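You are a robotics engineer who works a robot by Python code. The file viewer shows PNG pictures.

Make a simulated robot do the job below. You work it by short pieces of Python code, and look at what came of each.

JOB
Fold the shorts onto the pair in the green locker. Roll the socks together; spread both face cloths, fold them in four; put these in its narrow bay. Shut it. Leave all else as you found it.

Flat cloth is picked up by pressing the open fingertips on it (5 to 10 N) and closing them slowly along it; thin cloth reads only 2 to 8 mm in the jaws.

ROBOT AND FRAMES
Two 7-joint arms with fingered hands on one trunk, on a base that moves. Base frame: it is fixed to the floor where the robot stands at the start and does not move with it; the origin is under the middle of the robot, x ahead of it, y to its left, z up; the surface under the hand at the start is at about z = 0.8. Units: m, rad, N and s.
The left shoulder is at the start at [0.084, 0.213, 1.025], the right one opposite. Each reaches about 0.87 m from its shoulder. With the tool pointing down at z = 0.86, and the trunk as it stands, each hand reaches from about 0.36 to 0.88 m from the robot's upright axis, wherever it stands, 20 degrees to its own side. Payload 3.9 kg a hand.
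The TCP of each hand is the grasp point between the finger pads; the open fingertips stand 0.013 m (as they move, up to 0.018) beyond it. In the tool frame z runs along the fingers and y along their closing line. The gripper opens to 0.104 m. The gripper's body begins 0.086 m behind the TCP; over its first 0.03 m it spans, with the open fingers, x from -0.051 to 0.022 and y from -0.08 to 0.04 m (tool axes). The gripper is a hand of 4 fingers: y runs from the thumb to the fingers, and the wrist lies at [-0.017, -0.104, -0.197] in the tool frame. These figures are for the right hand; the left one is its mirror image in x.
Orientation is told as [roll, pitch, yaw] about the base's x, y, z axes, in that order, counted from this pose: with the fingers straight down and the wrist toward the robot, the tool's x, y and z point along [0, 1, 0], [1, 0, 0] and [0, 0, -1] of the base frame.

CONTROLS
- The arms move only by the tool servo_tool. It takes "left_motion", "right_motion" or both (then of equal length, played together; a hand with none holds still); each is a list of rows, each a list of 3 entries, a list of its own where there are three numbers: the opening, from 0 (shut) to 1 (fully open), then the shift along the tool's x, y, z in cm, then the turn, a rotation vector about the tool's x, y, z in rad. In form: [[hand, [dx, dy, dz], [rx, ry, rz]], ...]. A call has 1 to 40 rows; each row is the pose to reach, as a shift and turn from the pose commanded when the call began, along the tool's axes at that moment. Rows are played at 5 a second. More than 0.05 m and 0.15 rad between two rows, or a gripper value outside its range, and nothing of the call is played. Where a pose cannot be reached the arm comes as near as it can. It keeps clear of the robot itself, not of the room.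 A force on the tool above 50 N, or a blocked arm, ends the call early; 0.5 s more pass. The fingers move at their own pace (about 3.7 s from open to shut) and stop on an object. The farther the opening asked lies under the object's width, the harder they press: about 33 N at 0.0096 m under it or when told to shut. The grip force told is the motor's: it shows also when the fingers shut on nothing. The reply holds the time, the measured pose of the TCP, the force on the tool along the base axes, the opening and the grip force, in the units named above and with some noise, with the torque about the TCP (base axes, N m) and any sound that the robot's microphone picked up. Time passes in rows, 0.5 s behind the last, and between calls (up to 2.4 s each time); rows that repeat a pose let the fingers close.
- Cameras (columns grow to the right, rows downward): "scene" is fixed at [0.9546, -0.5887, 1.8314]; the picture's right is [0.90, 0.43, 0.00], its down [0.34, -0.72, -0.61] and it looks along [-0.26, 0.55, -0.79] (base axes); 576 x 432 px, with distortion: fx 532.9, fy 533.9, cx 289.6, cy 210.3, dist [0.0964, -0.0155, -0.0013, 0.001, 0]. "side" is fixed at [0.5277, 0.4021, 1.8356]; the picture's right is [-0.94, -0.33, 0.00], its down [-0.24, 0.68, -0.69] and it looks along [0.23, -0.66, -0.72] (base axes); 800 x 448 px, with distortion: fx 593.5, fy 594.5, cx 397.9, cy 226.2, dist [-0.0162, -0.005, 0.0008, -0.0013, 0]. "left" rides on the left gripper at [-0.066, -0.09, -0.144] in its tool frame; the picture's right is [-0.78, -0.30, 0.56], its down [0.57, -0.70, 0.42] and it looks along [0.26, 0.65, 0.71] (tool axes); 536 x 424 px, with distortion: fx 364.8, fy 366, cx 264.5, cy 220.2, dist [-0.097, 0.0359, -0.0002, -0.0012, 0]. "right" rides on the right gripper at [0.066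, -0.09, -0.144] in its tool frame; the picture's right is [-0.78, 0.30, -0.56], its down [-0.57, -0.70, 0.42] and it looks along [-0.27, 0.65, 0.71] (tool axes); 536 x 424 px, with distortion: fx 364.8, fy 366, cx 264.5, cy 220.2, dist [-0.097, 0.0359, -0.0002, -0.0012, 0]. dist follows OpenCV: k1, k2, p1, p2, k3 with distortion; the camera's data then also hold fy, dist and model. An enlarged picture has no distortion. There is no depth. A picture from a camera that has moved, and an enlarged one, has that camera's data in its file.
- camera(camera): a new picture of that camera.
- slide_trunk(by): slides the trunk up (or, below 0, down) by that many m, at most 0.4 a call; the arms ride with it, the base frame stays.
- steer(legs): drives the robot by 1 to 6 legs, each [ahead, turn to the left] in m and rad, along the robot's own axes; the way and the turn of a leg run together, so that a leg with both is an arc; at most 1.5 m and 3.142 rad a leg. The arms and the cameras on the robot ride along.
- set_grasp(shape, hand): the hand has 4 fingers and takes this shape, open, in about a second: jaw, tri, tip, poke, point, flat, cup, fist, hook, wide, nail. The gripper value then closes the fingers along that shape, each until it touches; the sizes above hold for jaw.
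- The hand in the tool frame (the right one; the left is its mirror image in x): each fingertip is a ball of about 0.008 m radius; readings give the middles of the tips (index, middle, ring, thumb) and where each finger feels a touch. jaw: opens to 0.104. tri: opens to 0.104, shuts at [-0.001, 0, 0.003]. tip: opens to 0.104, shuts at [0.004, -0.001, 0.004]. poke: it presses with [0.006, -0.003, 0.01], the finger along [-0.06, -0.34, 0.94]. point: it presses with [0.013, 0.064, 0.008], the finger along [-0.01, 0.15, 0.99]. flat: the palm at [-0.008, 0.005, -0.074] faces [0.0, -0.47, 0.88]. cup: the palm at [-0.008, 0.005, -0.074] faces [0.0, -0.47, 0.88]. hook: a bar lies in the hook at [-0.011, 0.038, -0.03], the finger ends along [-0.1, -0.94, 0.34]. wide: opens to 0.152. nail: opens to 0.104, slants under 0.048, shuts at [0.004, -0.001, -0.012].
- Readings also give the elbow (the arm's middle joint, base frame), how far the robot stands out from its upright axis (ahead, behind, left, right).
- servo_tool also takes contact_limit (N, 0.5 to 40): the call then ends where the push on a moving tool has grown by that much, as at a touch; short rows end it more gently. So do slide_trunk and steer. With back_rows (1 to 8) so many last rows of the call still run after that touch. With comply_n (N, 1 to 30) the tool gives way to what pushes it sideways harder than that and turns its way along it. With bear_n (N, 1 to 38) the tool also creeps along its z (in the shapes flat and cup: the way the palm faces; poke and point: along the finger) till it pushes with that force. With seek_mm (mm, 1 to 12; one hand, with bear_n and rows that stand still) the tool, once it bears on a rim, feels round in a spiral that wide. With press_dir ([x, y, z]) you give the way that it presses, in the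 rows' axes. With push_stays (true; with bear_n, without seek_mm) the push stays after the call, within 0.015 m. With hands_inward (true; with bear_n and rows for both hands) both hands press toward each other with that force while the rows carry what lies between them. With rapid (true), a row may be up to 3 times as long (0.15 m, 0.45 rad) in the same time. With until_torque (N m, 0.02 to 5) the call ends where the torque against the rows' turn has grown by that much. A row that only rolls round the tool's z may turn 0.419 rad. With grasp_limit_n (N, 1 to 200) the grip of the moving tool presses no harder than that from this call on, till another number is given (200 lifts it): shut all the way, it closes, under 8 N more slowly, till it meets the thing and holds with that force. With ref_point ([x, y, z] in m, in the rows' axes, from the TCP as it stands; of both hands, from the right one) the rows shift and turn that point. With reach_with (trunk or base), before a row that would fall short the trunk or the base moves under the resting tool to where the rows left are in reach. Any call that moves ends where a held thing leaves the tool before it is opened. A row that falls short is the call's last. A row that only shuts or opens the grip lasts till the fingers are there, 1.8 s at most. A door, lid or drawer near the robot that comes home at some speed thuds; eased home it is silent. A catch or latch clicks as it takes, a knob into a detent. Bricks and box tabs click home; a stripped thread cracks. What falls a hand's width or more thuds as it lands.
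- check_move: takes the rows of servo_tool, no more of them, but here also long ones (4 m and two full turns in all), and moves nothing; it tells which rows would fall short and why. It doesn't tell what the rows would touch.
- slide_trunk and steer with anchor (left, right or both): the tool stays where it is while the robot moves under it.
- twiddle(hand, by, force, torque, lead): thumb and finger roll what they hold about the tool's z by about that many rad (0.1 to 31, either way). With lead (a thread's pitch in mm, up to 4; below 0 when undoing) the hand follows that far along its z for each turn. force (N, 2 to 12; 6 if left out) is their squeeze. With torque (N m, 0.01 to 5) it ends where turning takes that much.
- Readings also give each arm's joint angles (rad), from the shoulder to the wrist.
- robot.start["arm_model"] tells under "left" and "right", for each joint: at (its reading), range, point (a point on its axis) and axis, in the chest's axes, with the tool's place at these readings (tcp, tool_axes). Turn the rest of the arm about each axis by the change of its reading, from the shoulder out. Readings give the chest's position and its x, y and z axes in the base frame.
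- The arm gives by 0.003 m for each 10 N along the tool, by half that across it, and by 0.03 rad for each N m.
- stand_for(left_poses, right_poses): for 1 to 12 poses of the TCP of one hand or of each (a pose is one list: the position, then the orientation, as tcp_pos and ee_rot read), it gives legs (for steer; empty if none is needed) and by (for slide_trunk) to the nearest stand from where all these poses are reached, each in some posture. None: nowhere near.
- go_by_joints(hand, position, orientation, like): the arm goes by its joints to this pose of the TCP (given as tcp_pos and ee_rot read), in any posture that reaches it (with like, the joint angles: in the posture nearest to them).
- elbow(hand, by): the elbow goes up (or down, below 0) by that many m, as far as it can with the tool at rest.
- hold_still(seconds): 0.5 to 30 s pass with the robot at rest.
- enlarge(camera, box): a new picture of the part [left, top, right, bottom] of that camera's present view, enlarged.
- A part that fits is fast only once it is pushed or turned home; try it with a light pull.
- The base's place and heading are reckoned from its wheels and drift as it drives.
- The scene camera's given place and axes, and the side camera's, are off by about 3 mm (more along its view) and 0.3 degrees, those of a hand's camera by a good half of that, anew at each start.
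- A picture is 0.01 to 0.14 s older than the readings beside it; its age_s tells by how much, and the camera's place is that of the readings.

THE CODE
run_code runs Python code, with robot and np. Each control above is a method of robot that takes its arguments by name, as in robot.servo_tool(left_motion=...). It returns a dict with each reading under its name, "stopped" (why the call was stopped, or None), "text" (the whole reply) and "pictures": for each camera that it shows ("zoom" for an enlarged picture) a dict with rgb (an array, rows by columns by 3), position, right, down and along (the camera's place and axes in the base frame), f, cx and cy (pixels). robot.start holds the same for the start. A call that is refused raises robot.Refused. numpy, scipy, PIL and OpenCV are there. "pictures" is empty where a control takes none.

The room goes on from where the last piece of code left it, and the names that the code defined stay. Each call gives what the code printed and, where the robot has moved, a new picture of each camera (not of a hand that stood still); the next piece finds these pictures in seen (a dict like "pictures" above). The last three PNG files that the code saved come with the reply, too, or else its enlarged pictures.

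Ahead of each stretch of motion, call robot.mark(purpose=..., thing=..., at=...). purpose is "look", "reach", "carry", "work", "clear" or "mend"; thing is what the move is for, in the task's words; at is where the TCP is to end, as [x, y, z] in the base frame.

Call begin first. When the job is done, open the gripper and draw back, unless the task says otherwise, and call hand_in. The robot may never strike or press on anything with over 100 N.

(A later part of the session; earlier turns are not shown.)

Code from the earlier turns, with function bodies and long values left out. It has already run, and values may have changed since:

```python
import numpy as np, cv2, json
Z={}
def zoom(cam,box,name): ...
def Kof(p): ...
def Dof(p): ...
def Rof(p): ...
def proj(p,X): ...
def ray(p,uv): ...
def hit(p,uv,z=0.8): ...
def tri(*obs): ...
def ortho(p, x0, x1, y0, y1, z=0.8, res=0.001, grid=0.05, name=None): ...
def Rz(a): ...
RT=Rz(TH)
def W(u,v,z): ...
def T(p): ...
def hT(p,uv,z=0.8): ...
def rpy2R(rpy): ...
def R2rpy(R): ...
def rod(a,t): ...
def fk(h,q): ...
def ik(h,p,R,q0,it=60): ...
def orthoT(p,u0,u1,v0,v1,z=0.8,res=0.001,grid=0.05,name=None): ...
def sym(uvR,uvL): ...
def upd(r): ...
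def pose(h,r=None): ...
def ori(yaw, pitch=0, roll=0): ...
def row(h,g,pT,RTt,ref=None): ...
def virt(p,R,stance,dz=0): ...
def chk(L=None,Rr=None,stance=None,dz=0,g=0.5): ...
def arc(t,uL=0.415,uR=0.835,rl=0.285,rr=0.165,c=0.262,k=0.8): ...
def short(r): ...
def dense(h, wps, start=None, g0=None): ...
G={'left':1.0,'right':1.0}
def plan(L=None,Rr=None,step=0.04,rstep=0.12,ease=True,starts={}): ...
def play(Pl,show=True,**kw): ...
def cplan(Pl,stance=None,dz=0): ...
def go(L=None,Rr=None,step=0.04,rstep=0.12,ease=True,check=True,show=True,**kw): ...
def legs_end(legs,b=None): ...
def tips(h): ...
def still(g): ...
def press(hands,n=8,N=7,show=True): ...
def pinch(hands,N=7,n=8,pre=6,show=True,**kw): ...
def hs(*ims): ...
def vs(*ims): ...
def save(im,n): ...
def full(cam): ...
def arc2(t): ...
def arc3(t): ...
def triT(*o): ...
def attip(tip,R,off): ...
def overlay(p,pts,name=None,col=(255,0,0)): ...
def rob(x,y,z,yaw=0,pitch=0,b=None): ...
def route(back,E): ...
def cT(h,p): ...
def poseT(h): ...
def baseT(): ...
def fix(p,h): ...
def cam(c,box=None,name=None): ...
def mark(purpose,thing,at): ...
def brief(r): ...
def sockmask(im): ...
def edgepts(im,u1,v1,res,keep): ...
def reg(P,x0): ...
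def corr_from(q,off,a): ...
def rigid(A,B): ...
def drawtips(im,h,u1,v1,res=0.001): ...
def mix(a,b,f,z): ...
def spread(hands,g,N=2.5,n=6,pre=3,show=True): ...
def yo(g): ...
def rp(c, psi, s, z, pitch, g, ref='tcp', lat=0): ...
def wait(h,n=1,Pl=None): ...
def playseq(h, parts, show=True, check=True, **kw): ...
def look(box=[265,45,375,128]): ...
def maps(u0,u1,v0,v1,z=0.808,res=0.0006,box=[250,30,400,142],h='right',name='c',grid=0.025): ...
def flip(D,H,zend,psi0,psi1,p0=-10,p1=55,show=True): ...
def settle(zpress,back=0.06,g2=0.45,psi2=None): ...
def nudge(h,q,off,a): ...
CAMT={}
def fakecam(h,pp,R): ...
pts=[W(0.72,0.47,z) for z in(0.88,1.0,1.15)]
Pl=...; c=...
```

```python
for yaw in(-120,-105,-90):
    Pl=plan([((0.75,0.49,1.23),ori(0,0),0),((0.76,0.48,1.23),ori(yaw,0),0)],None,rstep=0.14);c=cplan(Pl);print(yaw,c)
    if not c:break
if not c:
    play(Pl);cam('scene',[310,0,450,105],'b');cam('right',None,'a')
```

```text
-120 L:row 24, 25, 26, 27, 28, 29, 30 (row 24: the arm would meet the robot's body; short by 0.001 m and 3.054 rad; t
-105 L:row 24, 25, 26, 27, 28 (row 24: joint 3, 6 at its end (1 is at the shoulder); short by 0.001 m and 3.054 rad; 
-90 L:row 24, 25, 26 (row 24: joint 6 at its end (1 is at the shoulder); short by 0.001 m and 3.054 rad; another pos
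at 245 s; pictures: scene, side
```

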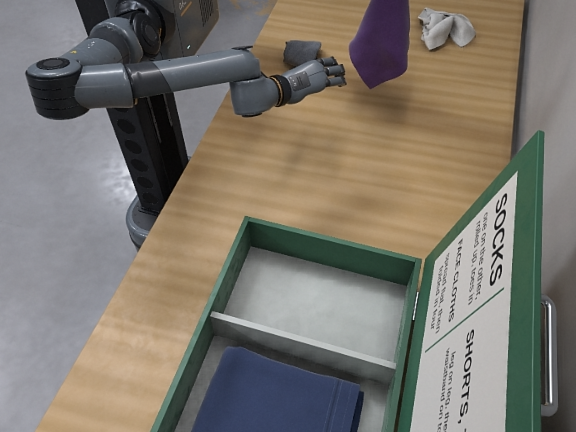

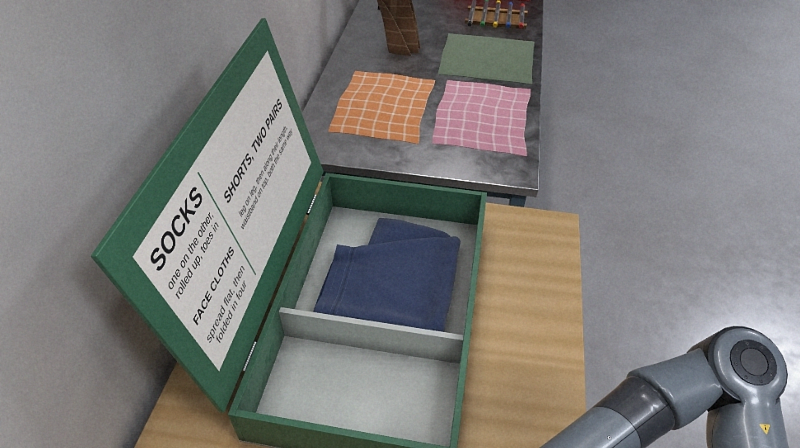

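```python
def unwrap(rows):
    prev=np.zeros(3)
    for r_ in rows:
        v=np.array(r_[2]);n=np.linalg.norm(v)
        if n>1e-6:
            alt=v*(1-2*np.pi/n)
            if np.linalg.norm(alt-prev)<np.linalg.norm(v-prev):v=alt
        r_[2]=v.tolist();prev=v
    return rows
def chk(L=None,Rr=None,stance=None,dz=0,g=0.5):
    kw={}
    for h,P in(('left',L),('right',Rr)):
        if P is not None:
            kw[h+'_motion']=unwrap([row(h,g,*(virt(p,R,stance,dz) if stance is not None else (p,R))) for p,R in P])
    try: return robot.check_move(**kw)
    except robot.Refused as e: return {'text':'REFUSED '+str(e)}
def play(Pl,show=True,**kw):
    n=len(next(iter(Pl.values())));i=0
    while i<n:
        j=min(n,i+40)
        args={h+'_motion':unwrap([row(h,g,p,R) for p,R,g in P[i:j]]) for h,P in Pl.items()}
        r=upd(robot.servo_tool(**args,**kw))
        for h,P in Pl.items(): G[h]=P[j-1][2]
        if r['stopped']:break
        i=j
    if show:brief(r)
    return r
for yaw in(-120,-105,-90):
    Pl=plan([((0.75,0.49,1.23),ori(0,0),0),((0.76,0.48,1.23),ori(yaw,0),0)],None,rstep=0.135);c=cplan(Pl);print(yaw,c)
    if not c:break
if not c:
    play(Pl);cam('scene',[310,0,450,105],'b');cam('right',None,'a')
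```

```text
-120 L:row 31 (row 31: joint 6 at its end (1 is at the shoulder); short by 0.002 m and 0.07 rad; the last pose is in 
-105 
t=250.9 stopped=None
L uvz [0.7597 0.4798 1.2294] rpy [  -0.2   -0.4 -104.7] F [0.3 0.5 0.1] w 0.0000 gf 32.7 elbow [0.49 0.67 1.29]
R uvz [0.6297 0.2707 1.0391] rpy [ 39.8 -29.8  20.2] F [-0.9  2.2 -0.1] w 0.0618 gf 0.1 elbow [ 0.24 -0.1   1.2 ]
base 0.151 0.401 -1.5 chest z 1.111
at 251 s; pictures: scene, left, side, b.png, a.png
```

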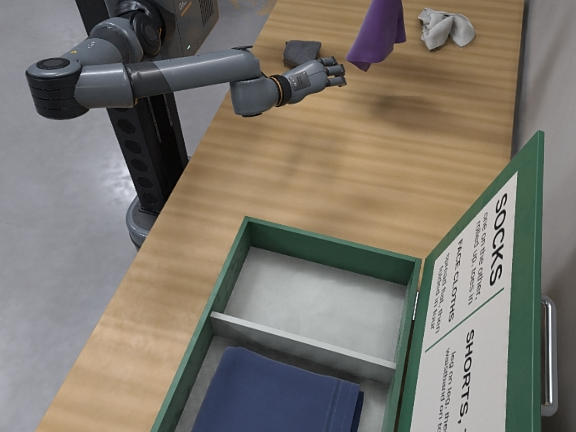

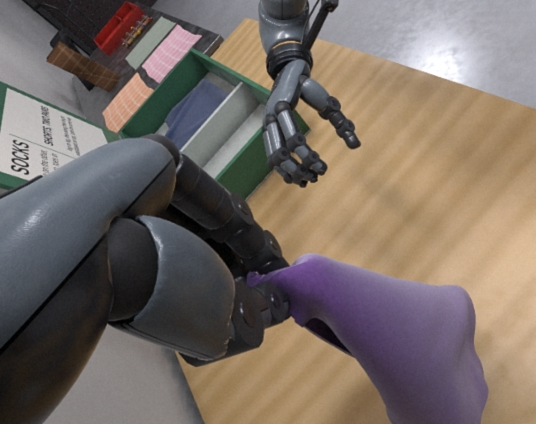

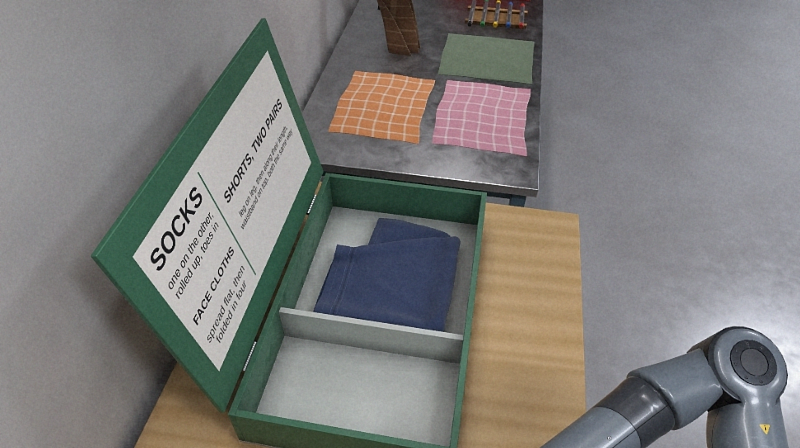

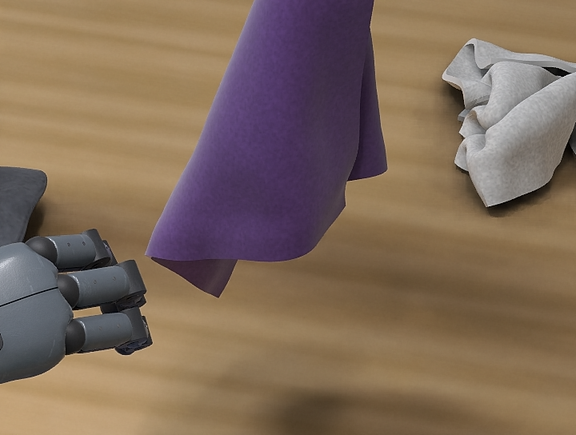

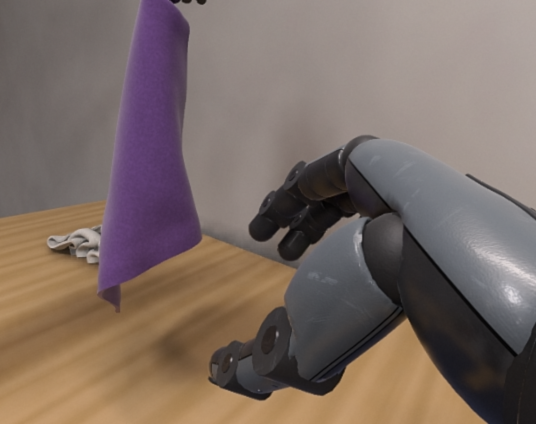

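```python
L=[((0.79,0.44,1.18),ori(-103),0),((0.78,0.42,1.13),ori(-103),0),((0.72,0.42,1.06),ori(-103),0),((0.63,0.42,0.97),ori(-100),0),((0.53,0.42,0.885),ori(-97),0)]
Rr=[((0.64,0.22,1.04),ori(24,-24,32),0.6),((0.66,0.19,1.04),ori(28,-18,24),0.55),((0.68,0.17,1.03),ori(32,-12,16),0.5),((0.70,0.16,1.02),ori(36,-6,8),0.5),((0.71,0.17,1.0),ori(40,0,0),0.5)]
mark('work','face cloths',L[-1][0])
go(L,Rr,step=0.03)
cam('scene',[270,30,440,158],'b');
```

```text
t=255.4 stopped=None
L uvz [0.5302 0.4233 0.8845] rpy [  0.    0.3 -97.4] F [0.5 0.2 0.3] w 0.0000 gf 32.2 elbow [0.43 0.82 1.23]
R uvz [0.7094 0.1703 1.0001] rpy [ 0.2 -0.5 39.9] F [0.  0.1 0.4] w 0.0522 gf 0.0 elbow [ 0.34 -0.09  1.14]
base 0.151 0.401 -1.5 chest z 1.112
at 255 s; pictures: scene, right, left, side, b.png
```

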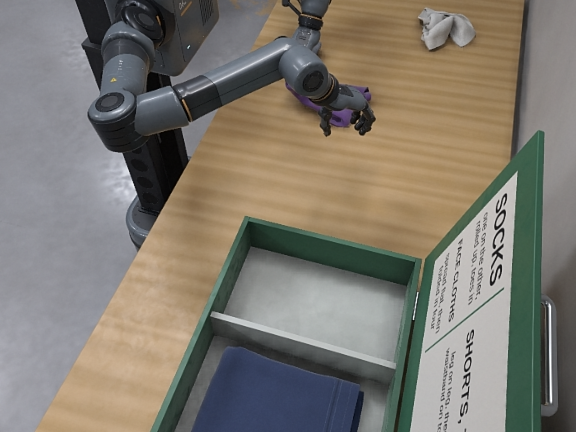

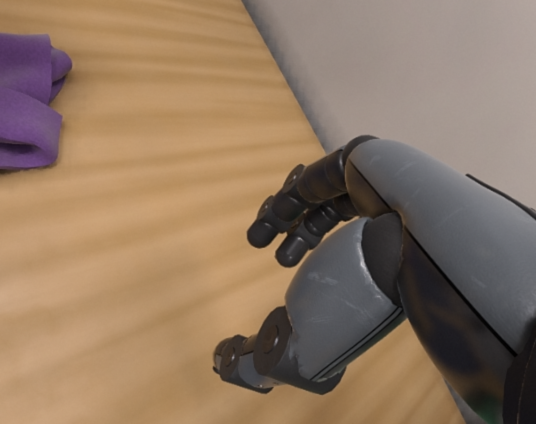

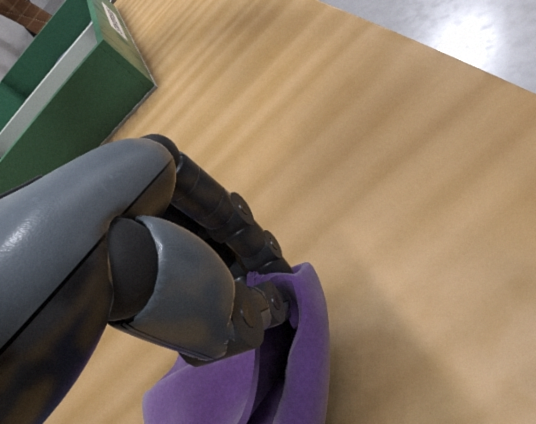

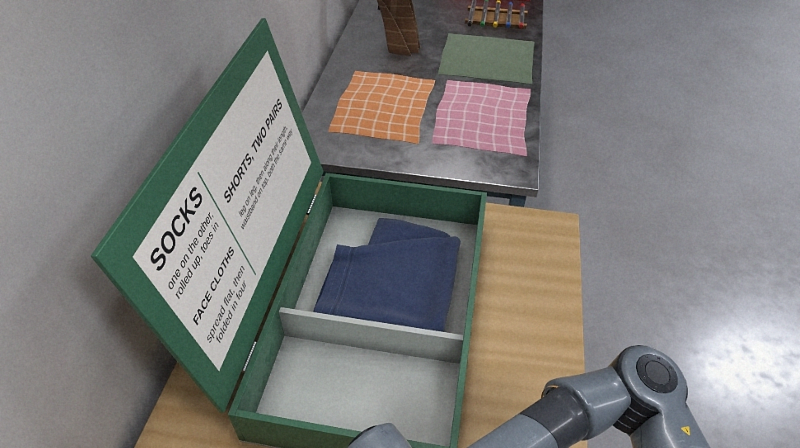

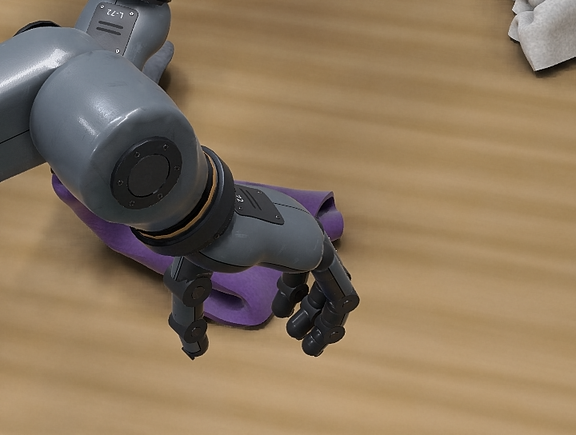

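```python
mark('reach','face cloths',(0.74,0.4,0.83))
go(Rr=[((0.76,0.35,0.98),ori(62,5),0.45)])
cam('scene',[280,50,410,148],'b');
maps(0.48,0.88,0.25,0.62,z=0.815,box=[270,30,440,158])
```

```text
t=257.6 stopped=None
L uvz [0.5304 0.4233 0.8846] rpy [ -0.1   0.2 -97.4] F [0.4 0.5 0.3] w 0.0000 gf 32.8 elbow [0.43 0.82 1.23]
R uvz [0.7607 0.3496 0.9786] rpy [ 0.1  5.3 62. ] F [0.1 0.4 0.1] w 0.0474 gf 0.2 elbow [0.48 0.03 1.1 ]
base 0.151 0.401 -1.5 chest z 1.112
at 258 s; pictures: scene, right, side, b.png, c.png
```

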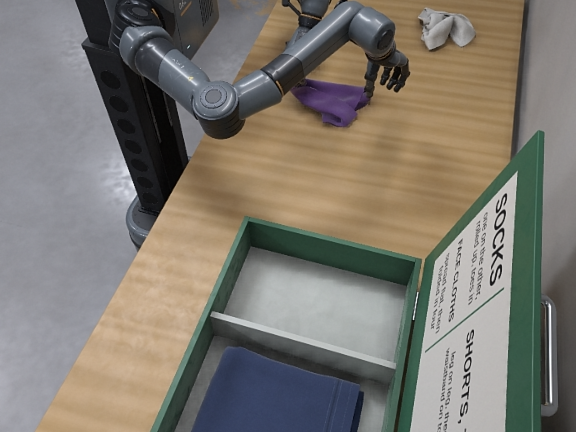

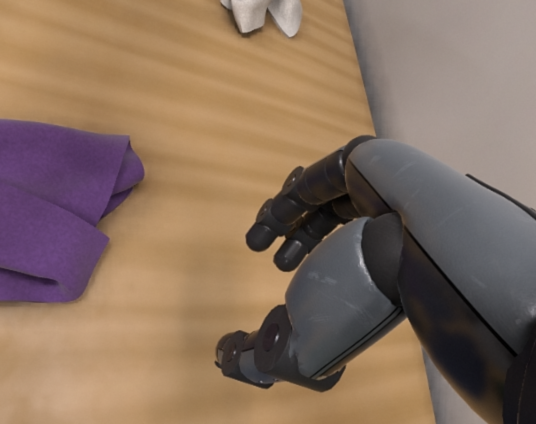

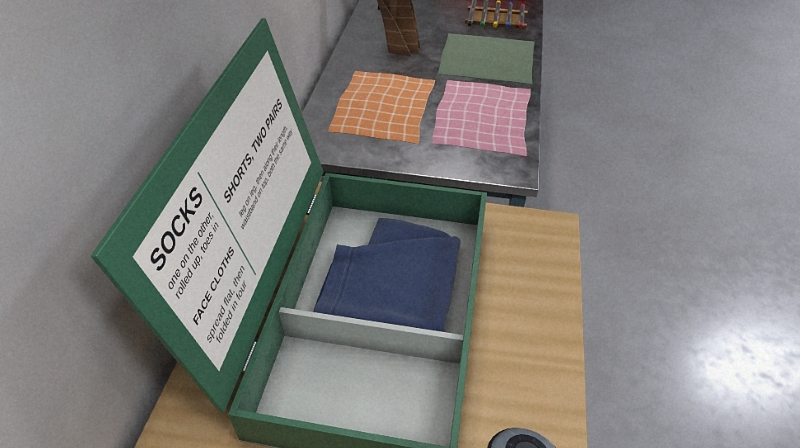

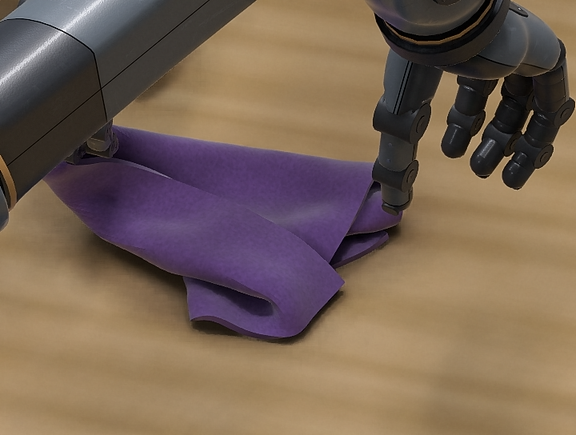

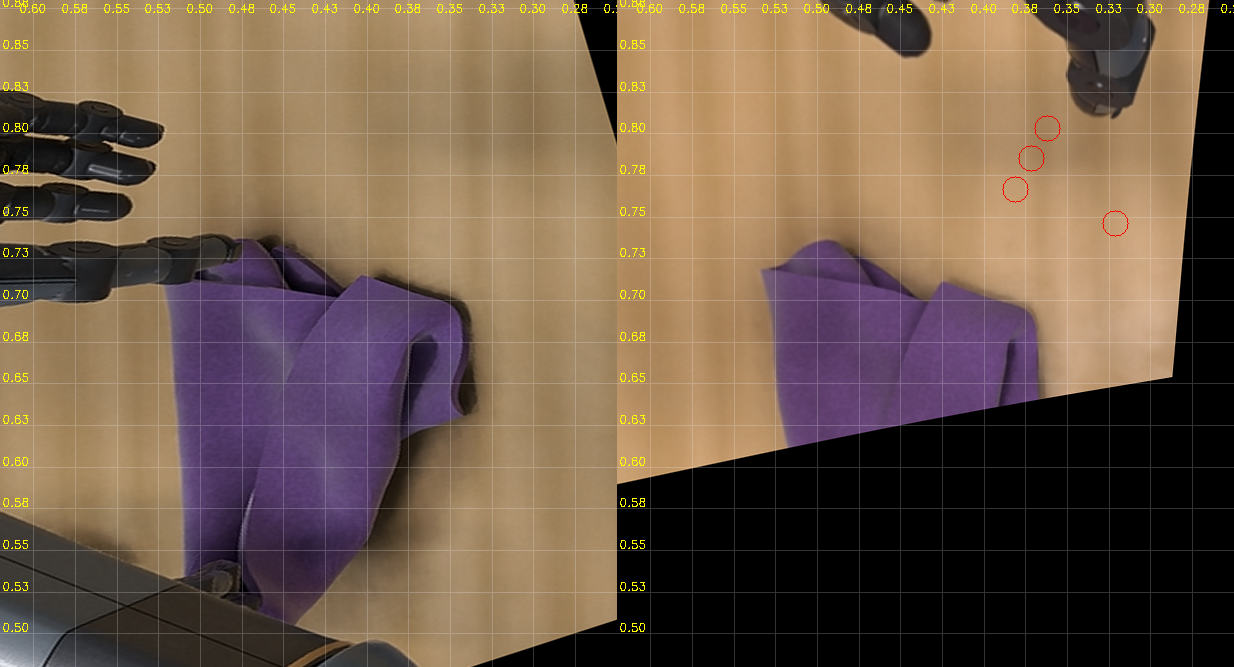

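```python
cam('right',[20,120,200,320],'a');cam('scene',[335,85,385,130],'b');
for z in(0.81,0.82,0.83):print(hT(cam('right'),(109,238),z))
```

```text
[0.7122 0.4277 0.81  ]
[0.7108 0.4241 0.82  ]
[0.7094 0.4205 0.83  ]
at 258 s; pictures: a.png, b.png
```

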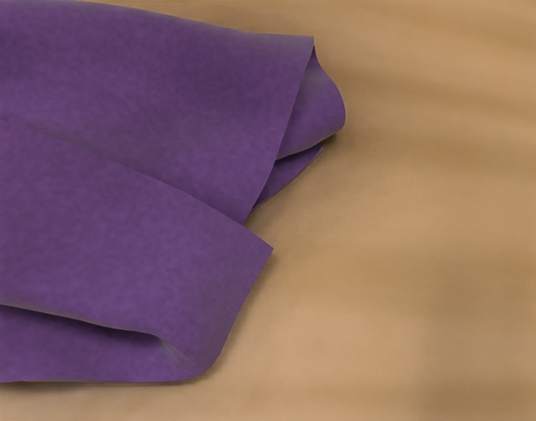

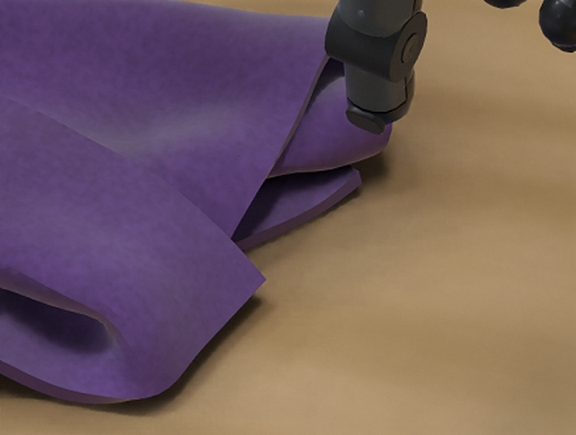

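```python
q=np.array([0.707,0.422])
mark('reach','face cloths',(*q,0.82))
go(Rr=[((0.715,0.41,0.89),ori(28,7),0.27),((*q,0.85),ori(20,7),0.25),((*q,0.826),ori(20,7),0.25)],step=0.03,show=False)
mark('work','face cloths',(*q,0.815))
pinch(['right'],N=5,pre=5,n=5)
go(Rr=[((0.709,0.418,0.85),ori(20,4),0),((0.71,0.39,0.885),ori(20,0),0)],step=0.02)
cam('scene',[280,50,410,148],'b');
```

```text
t=264.1 stopped=None
L uvz [0.53   0.4233 0.8847] rpy [  0.    0.2 -97.4] F [1.1 0.2 0.3] w 0.0000 gf 32.7 elbow [0.43 0.82 1.22]
R uvz [0.7054 0.4209 0.8163] rpy [ 0.   6.8 20. ] F [-1.6  0.4  5.2] w 0.0033 gf 32.7 elbow [0.5  0.06 1.1 ]
base 0.151 0.401 -1.5 chest z 1.110
t=266.0 stopped=None
L uvz [0.5304 0.423  0.8849] rpy [ -0.1   0.2 -97.4] F [0.7 0.4 0.7] w 0.0000 gf 32.8 elbow [0.43 0.82 1.23]
R uvz [0.7096 0.3897 0.8829] rpy [-0.1  0.4 19.9] F [-0.4  0.4  0.2] w 0.0000 gf 32.6 elbow [0.47 0.02 1.13]
base 0.151 0.401 -1.5 chest z 1.113
at 266 s; pictures: scene, right, side, b.png
```

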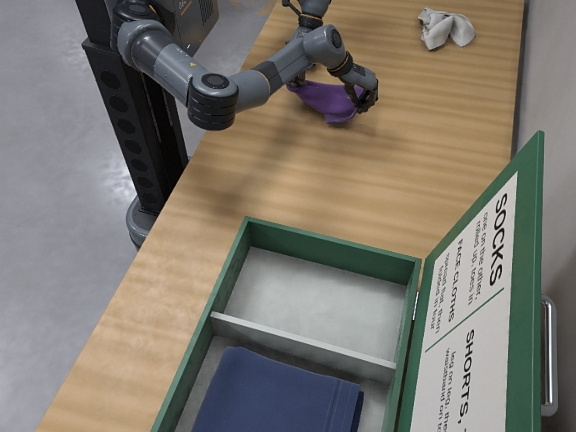

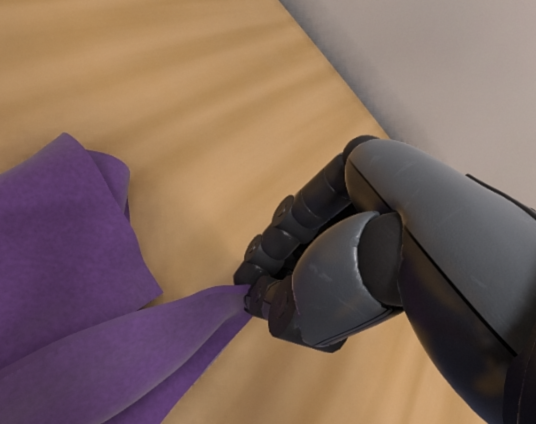

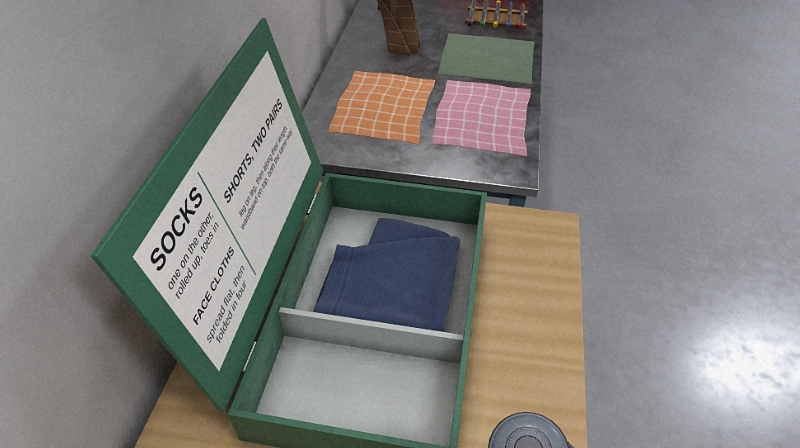

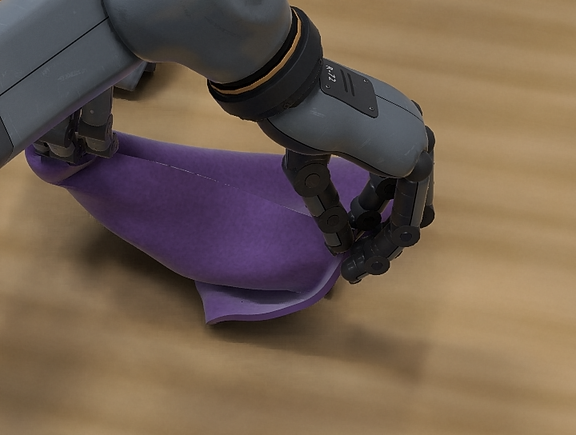

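```python
L=[((0.55,0.425,0.97),ori(-85),0),((0.62,0.425,1.08),ori(-50),0),((0.70,0.41,1.14),ori(-10),0)]
Rr=[((0.71,0.33,0.97),ori(15),0),((0.72,0.26,1.08),ori(5),0),((0.71,0.215,1.14),ori(0),0)]
mark('work','face cloths',L[-1][0])
go(L,Rr,step=0.03,rstep=0.13)
cam('scene',[290,20,450,140],'b');
```

```text
t=269.6 stopped=None
L uvz [0.6995 0.4095 1.1399] rpy [  0.3   0.  -10. ] F [0.2 0.4 0.3] w 0.0000 gf 33.3 elbow [0.41 0.74 1.34]
R uvz [0.7096 0.2141 1.1395] rpy [ 0.2 -0.3  0. ] F [-0.2  0.3  0. ] w 0.0000 gf 33.3 elbow [ 0.37 -0.05  1.24]
base 0.151 0.401 -1.5 chest z 1.113
at 270 s; pictures: scene, right, left, side, b.png
```

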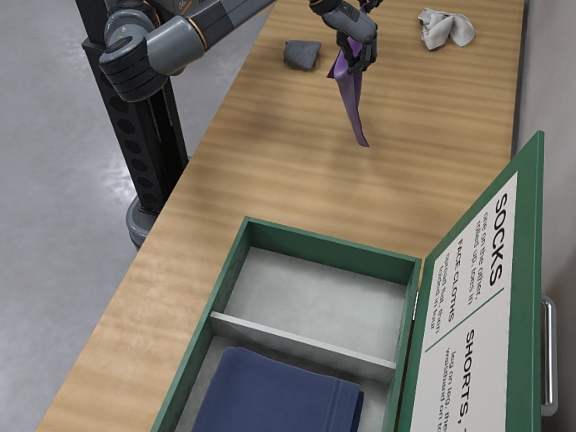

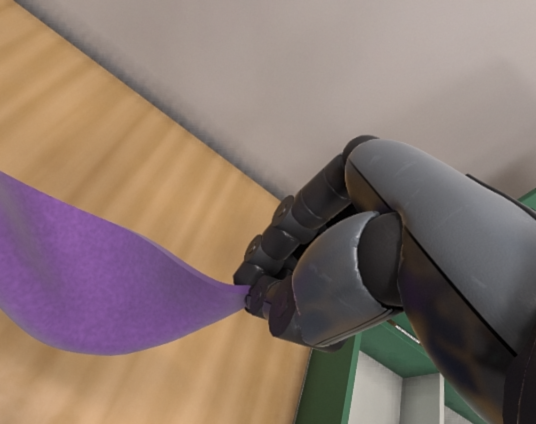

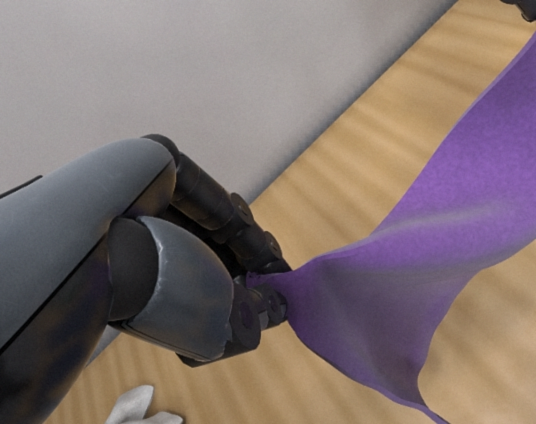

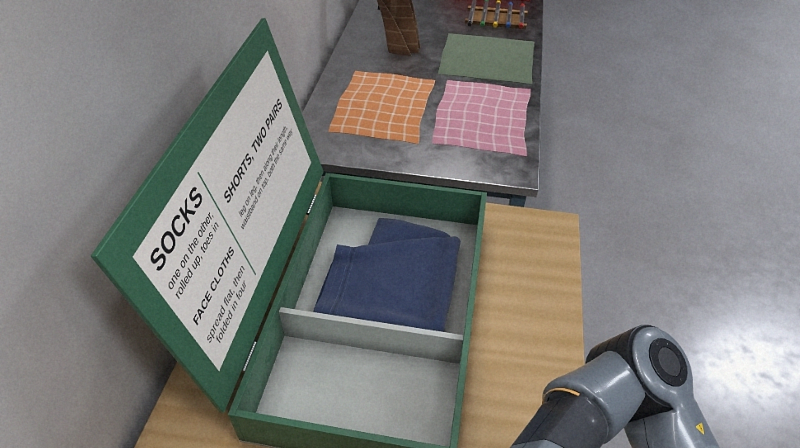

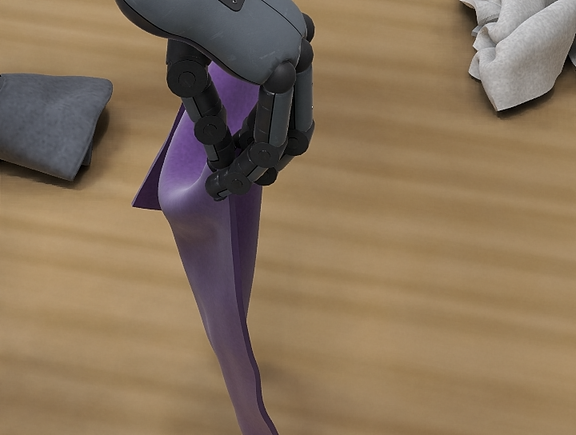

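```python
go([((0.72,0.40,1.14),ori(-5),0)],[((0.72,0.17,1.14),ori(0),0)],step=0.015)
cam('scene',[290,20,450,170],'b');
```

```text
t=272.9 stopped=None
L uvz [0.7196 0.4013 1.1402] rpy [-0.1 -0.3 -5. ] F [ 0.1  0.1 -0.1] w 0.0000 gf 32.8 elbow [0.42 0.72 1.34]
R uvz [0.7199 0.1696 1.1393] rpy [0.1 0.2 0. ] F [0.4 0.4 0.1] w 0.0000 gf 33.0 elbow [ 0.35 -0.06  1.23]
base 0.151 0.401 -1.5 chest z 1.113
at 273 s; pictures: scene, right, left, side, b.png
```

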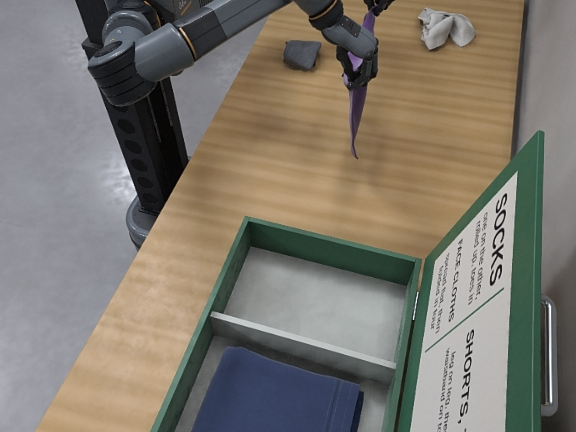

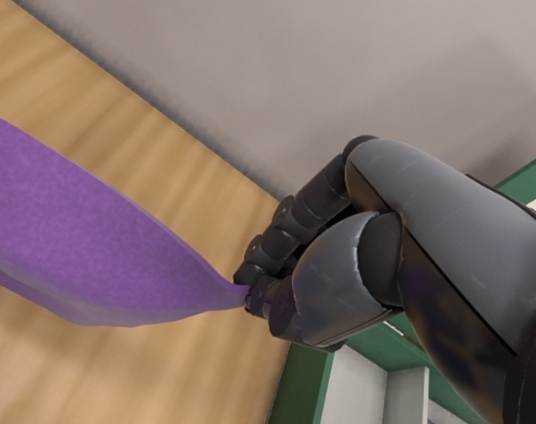

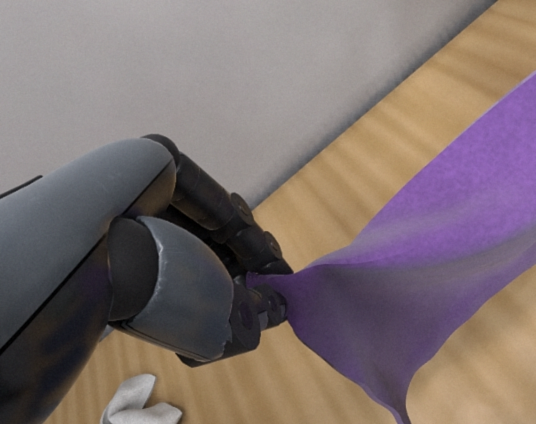

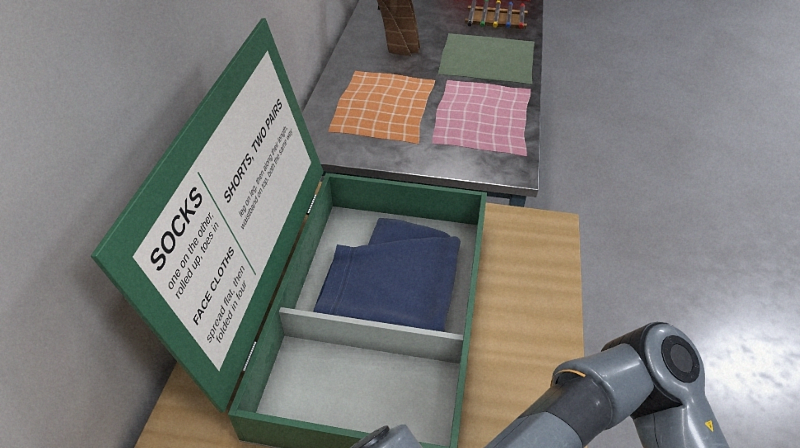

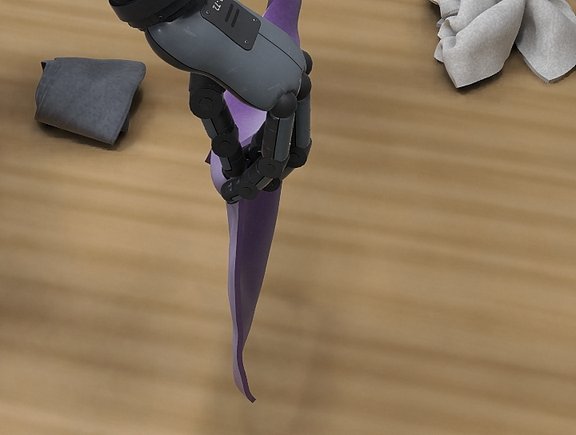

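```python
print([hT(Z['b'],(254,402),z) for z in(0.85,0.87,0.89)])
P=[(0.79,1.12),(0.835,1.085),(0.825,1.05),(0.78,1.01),(0.71,0.95),(0.63,0.885),(0.575,0.845),(0.55,0.83)]
mark('work','face cloths',(0.55,0.35,0.83))
go([((u,0.35+(0.03 if i==0 else 0),z),ori(0),0) for i,(u,z) in enumerate(P)],[((u,0.104+(0.034 if i==0 else 0),z+0.002),ori(0),0) for i,(u,z) in enumerate(P)],step=0.025)
cam('scene',[250,70,430,230],'b');
```

```text
[array([0.7561, 0.2036, 0.85  ]), array([0.7582, 0.1847, 0.87  ]), array([0.7602, 0.1658, 0.89  ])]
t=279.1 stopped=None
L uvz [0.5498 0.3482 0.8311] rpy [-0.3  0.4  0.1] F [ 0.2 -2.4  0.1] w 0.0000 gf 32.9 elbow [0.51 0.62 1.26]
R uvz [0.5501 0.1051 0.8315] rpy [-0.2 -0.1 -0. ] F [0.1 2.7 0.4] w 0.0000 gf 32.5 elbow [ 0.25 -0.05  1.28]
base 0.151 0.401 -1.5 chest z 1.112
at 279 s; pictures: scene, right, left, side, b.png
```

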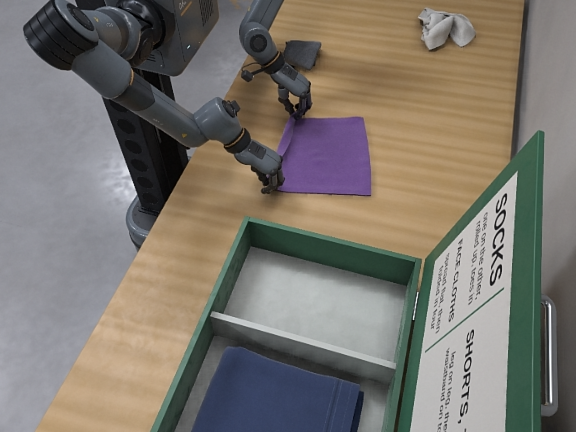

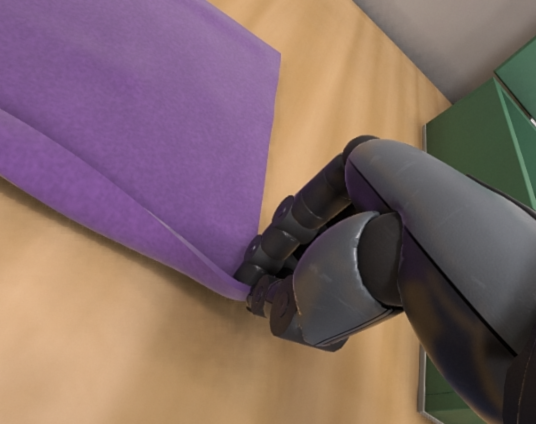

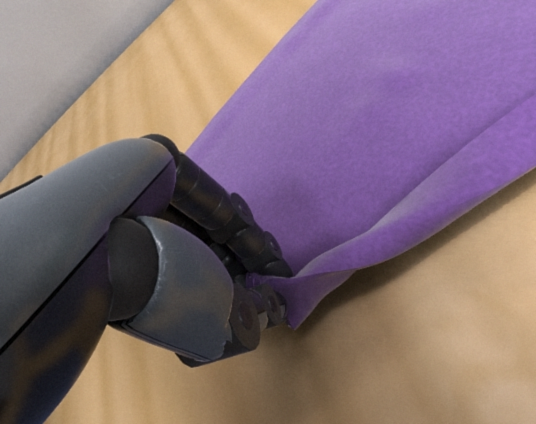

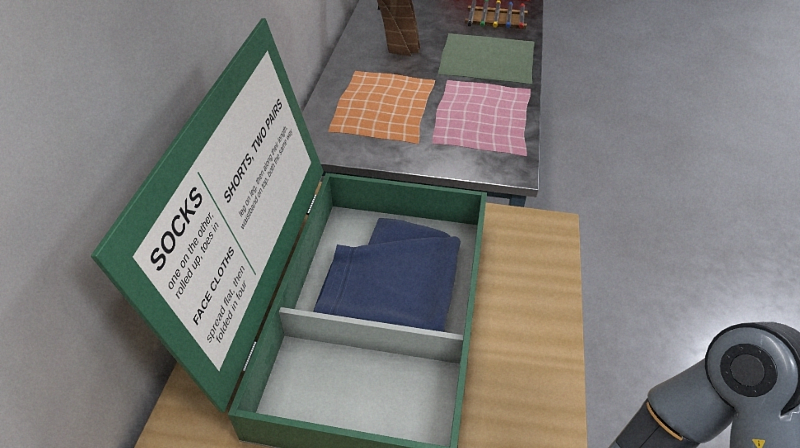

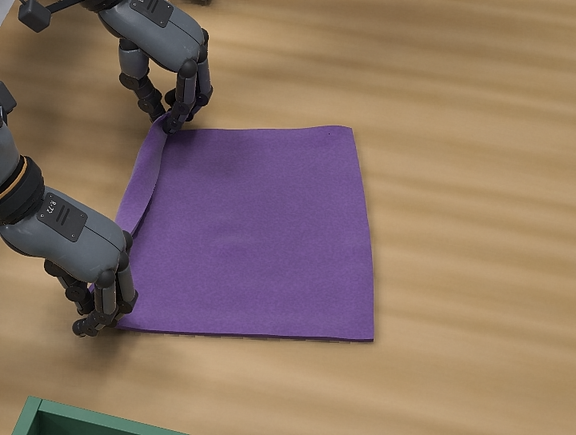

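```python
def both(P,vl,vr,zr=0.003,yl=0,yr=0):
    return {'left':[(np.array((u,vl(i) if callable(vl) else vl,z)),ori(yl,p_),g) for i,(u,z,p_,g) in enumerate(P)],
            'right':[(np.array((u,vr(i) if callable(vr) else vr,z+zr)),ori(yr,p_),g) for i,(u,z,p_,g) in enumerate(P)]}
P=[(0.547,0.827,0,0),(0.545,0.825,0,0.12),(0.543,0.825,3,0.25),(0.538,0.825,6,0.3),(0.528,0.825,8,0.3),(0.516,0.826,8,0.3),(0.506,0.83,8,0.3),(0.502,0.845,8,0.3),(0.505,0.87,8,0.3),(0.515,0.90,6,0.3),(0.53,0.92,4,0.3),(0.535,0.925,4,0.3)]
Pl=both(P,0.347,0.107);c=cplan(Pl);print(c)
if not c:
    mark('clear','face cloths',(0.535,0.347,0.925));play(Pl)
    sz=cam('scene',[250,70,430,230],'b');orthoT(sz,0.45,0.9,0.0,0.5,z=0.804,res=0.0008,name='a')
```

```text
R:row 7, 8, 9, 10, 11, 12 (row 7: joint 2, 4 at its end (1 is at the shoulder); short by 0.01 m and 0.0 rad; ano
at 279 s; pictures: scene, side
```

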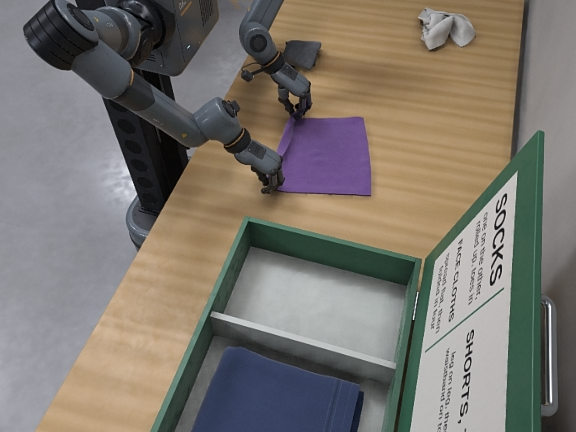

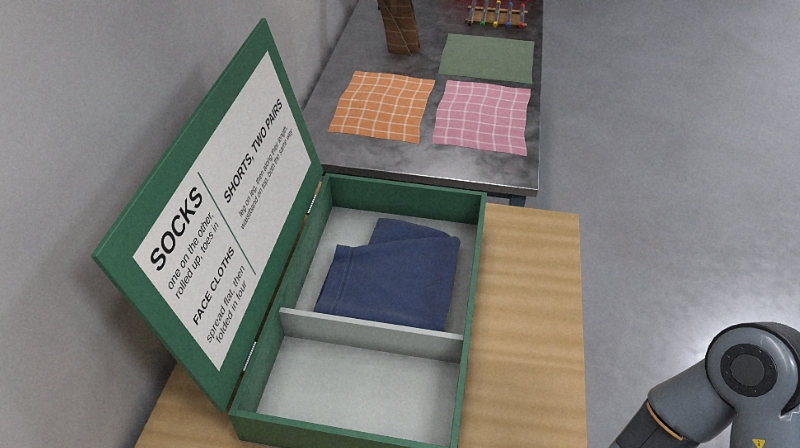

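```python
P=[(0.547,0.827,0,0),(0.545,0.825,1,0.12),(0.543,0.825,4,0.25),(0.538,0.825,8,0.3),(0.528,0.825,11,0.3),(0.518,0.827,13,0.3),(0.516,0.835,14,0.3),(0.52,0.855,14,0.3),(0.535,0.88,12,0.3),(0.555,0.905,10,0.3),(0.575,0.925,8,0.3),(0.58,0.93,8,0.3)]
for k in(0,2.0,3.5):
    Pl=both(P,0.347,lambda i:0.107-0.012*max(0,i-6))
    Pl['right']=[(p,Rz(np.radians(k*i))@R,g) for i,(p,R,g) in enumerate(Pl['right'])]
    c=cplan(Pl);print(k,c)
    if not c:break
if not c:
    mark('clear','face cloths',(0.58,0.347,0.93));play(Pl)
    sz=cam('scene',[250,70,430,230],'b');orthoT(sz,0.45,0.9,0.0,0.5,z=0.804,res=0.0008,name='a')
```

```text
0 R:row 6, 7, 8, 9, 10, 11, 12 (row 6: joint 2, 4 at its end (1 is at the shoulder); short by 0.006 m and 0.017 ra
2.0 R:row 7, 8, 9, 10, 11, 12 (row 7: joint 2, 4 at its end (1 is at the shoulder); short by 0.005 m and 0.017 rad; 
3.5 
t=282.1 stopped=None
L uvz [0.5792 0.3475 0.9296] rpy [0.4 7.9 0.1] F [0.1 0.6 0.1] w 0.0327 gf 0.1 elbow [0.47 0.67 1.32]
R uvz [0.5814 0.0447 0.934 ] rpy [ 0.1  7.7 38.6] F [0.1 0.4 0.5] w 0.0303 gf 0.1 elbow [ 0.22 -0.05  1.29]
base 0.151 0.401 -1.5 chest z 1.112
at 282 s; pictures: scene, right, left, side, b.png, a.png
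```

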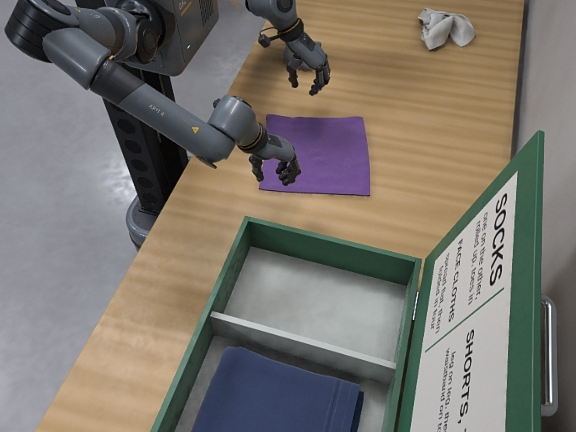

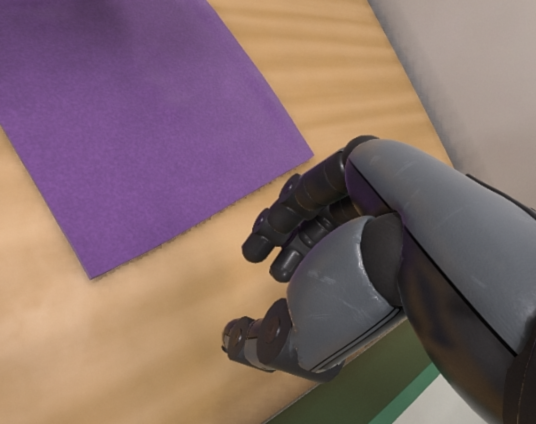

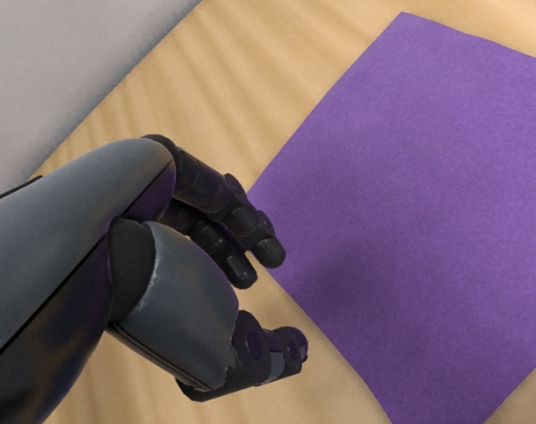

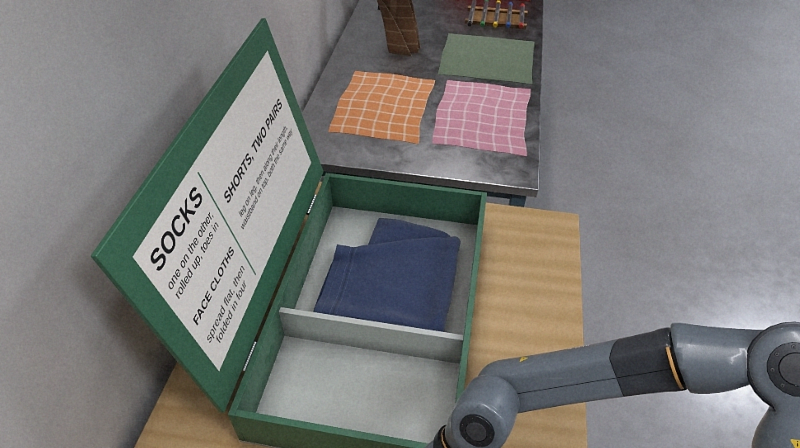

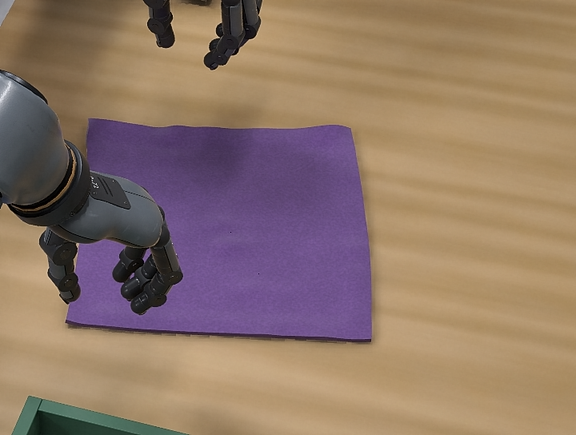

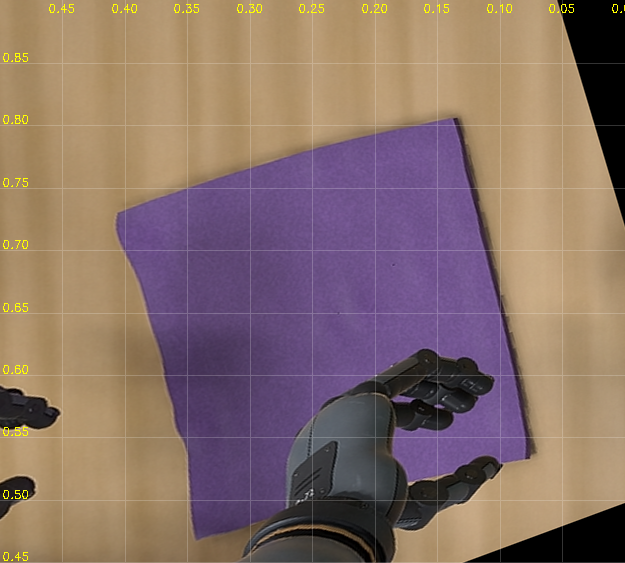

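```python
for yaw,pt in((25,0),(25,-6),(10,-6),(25,-12),(-5,-6)):
    r=chk([(np.array((0.8,0.7,0.95)),ori(yaw,pt)),(np.array((0.945,0.822,0.88)),ori(yaw,pt)),(np.array((0.948,0.825,0.812)),ori(yaw,pt))]);print(yaw,pt,r.get('left hand would fall short'))
sz=cam('scene',[400,0,490,66],'b');orthoT(sz,0.75,1.05,0.7,1.05,z=0.808,res=0.0005,grid=0.025,name='a');
```

```text
25 0 None
25 -6 None
10 -6 None
25 -12 None
-5 -6 None
at 282 s; pictures: scene, side, b.png, a.png
```

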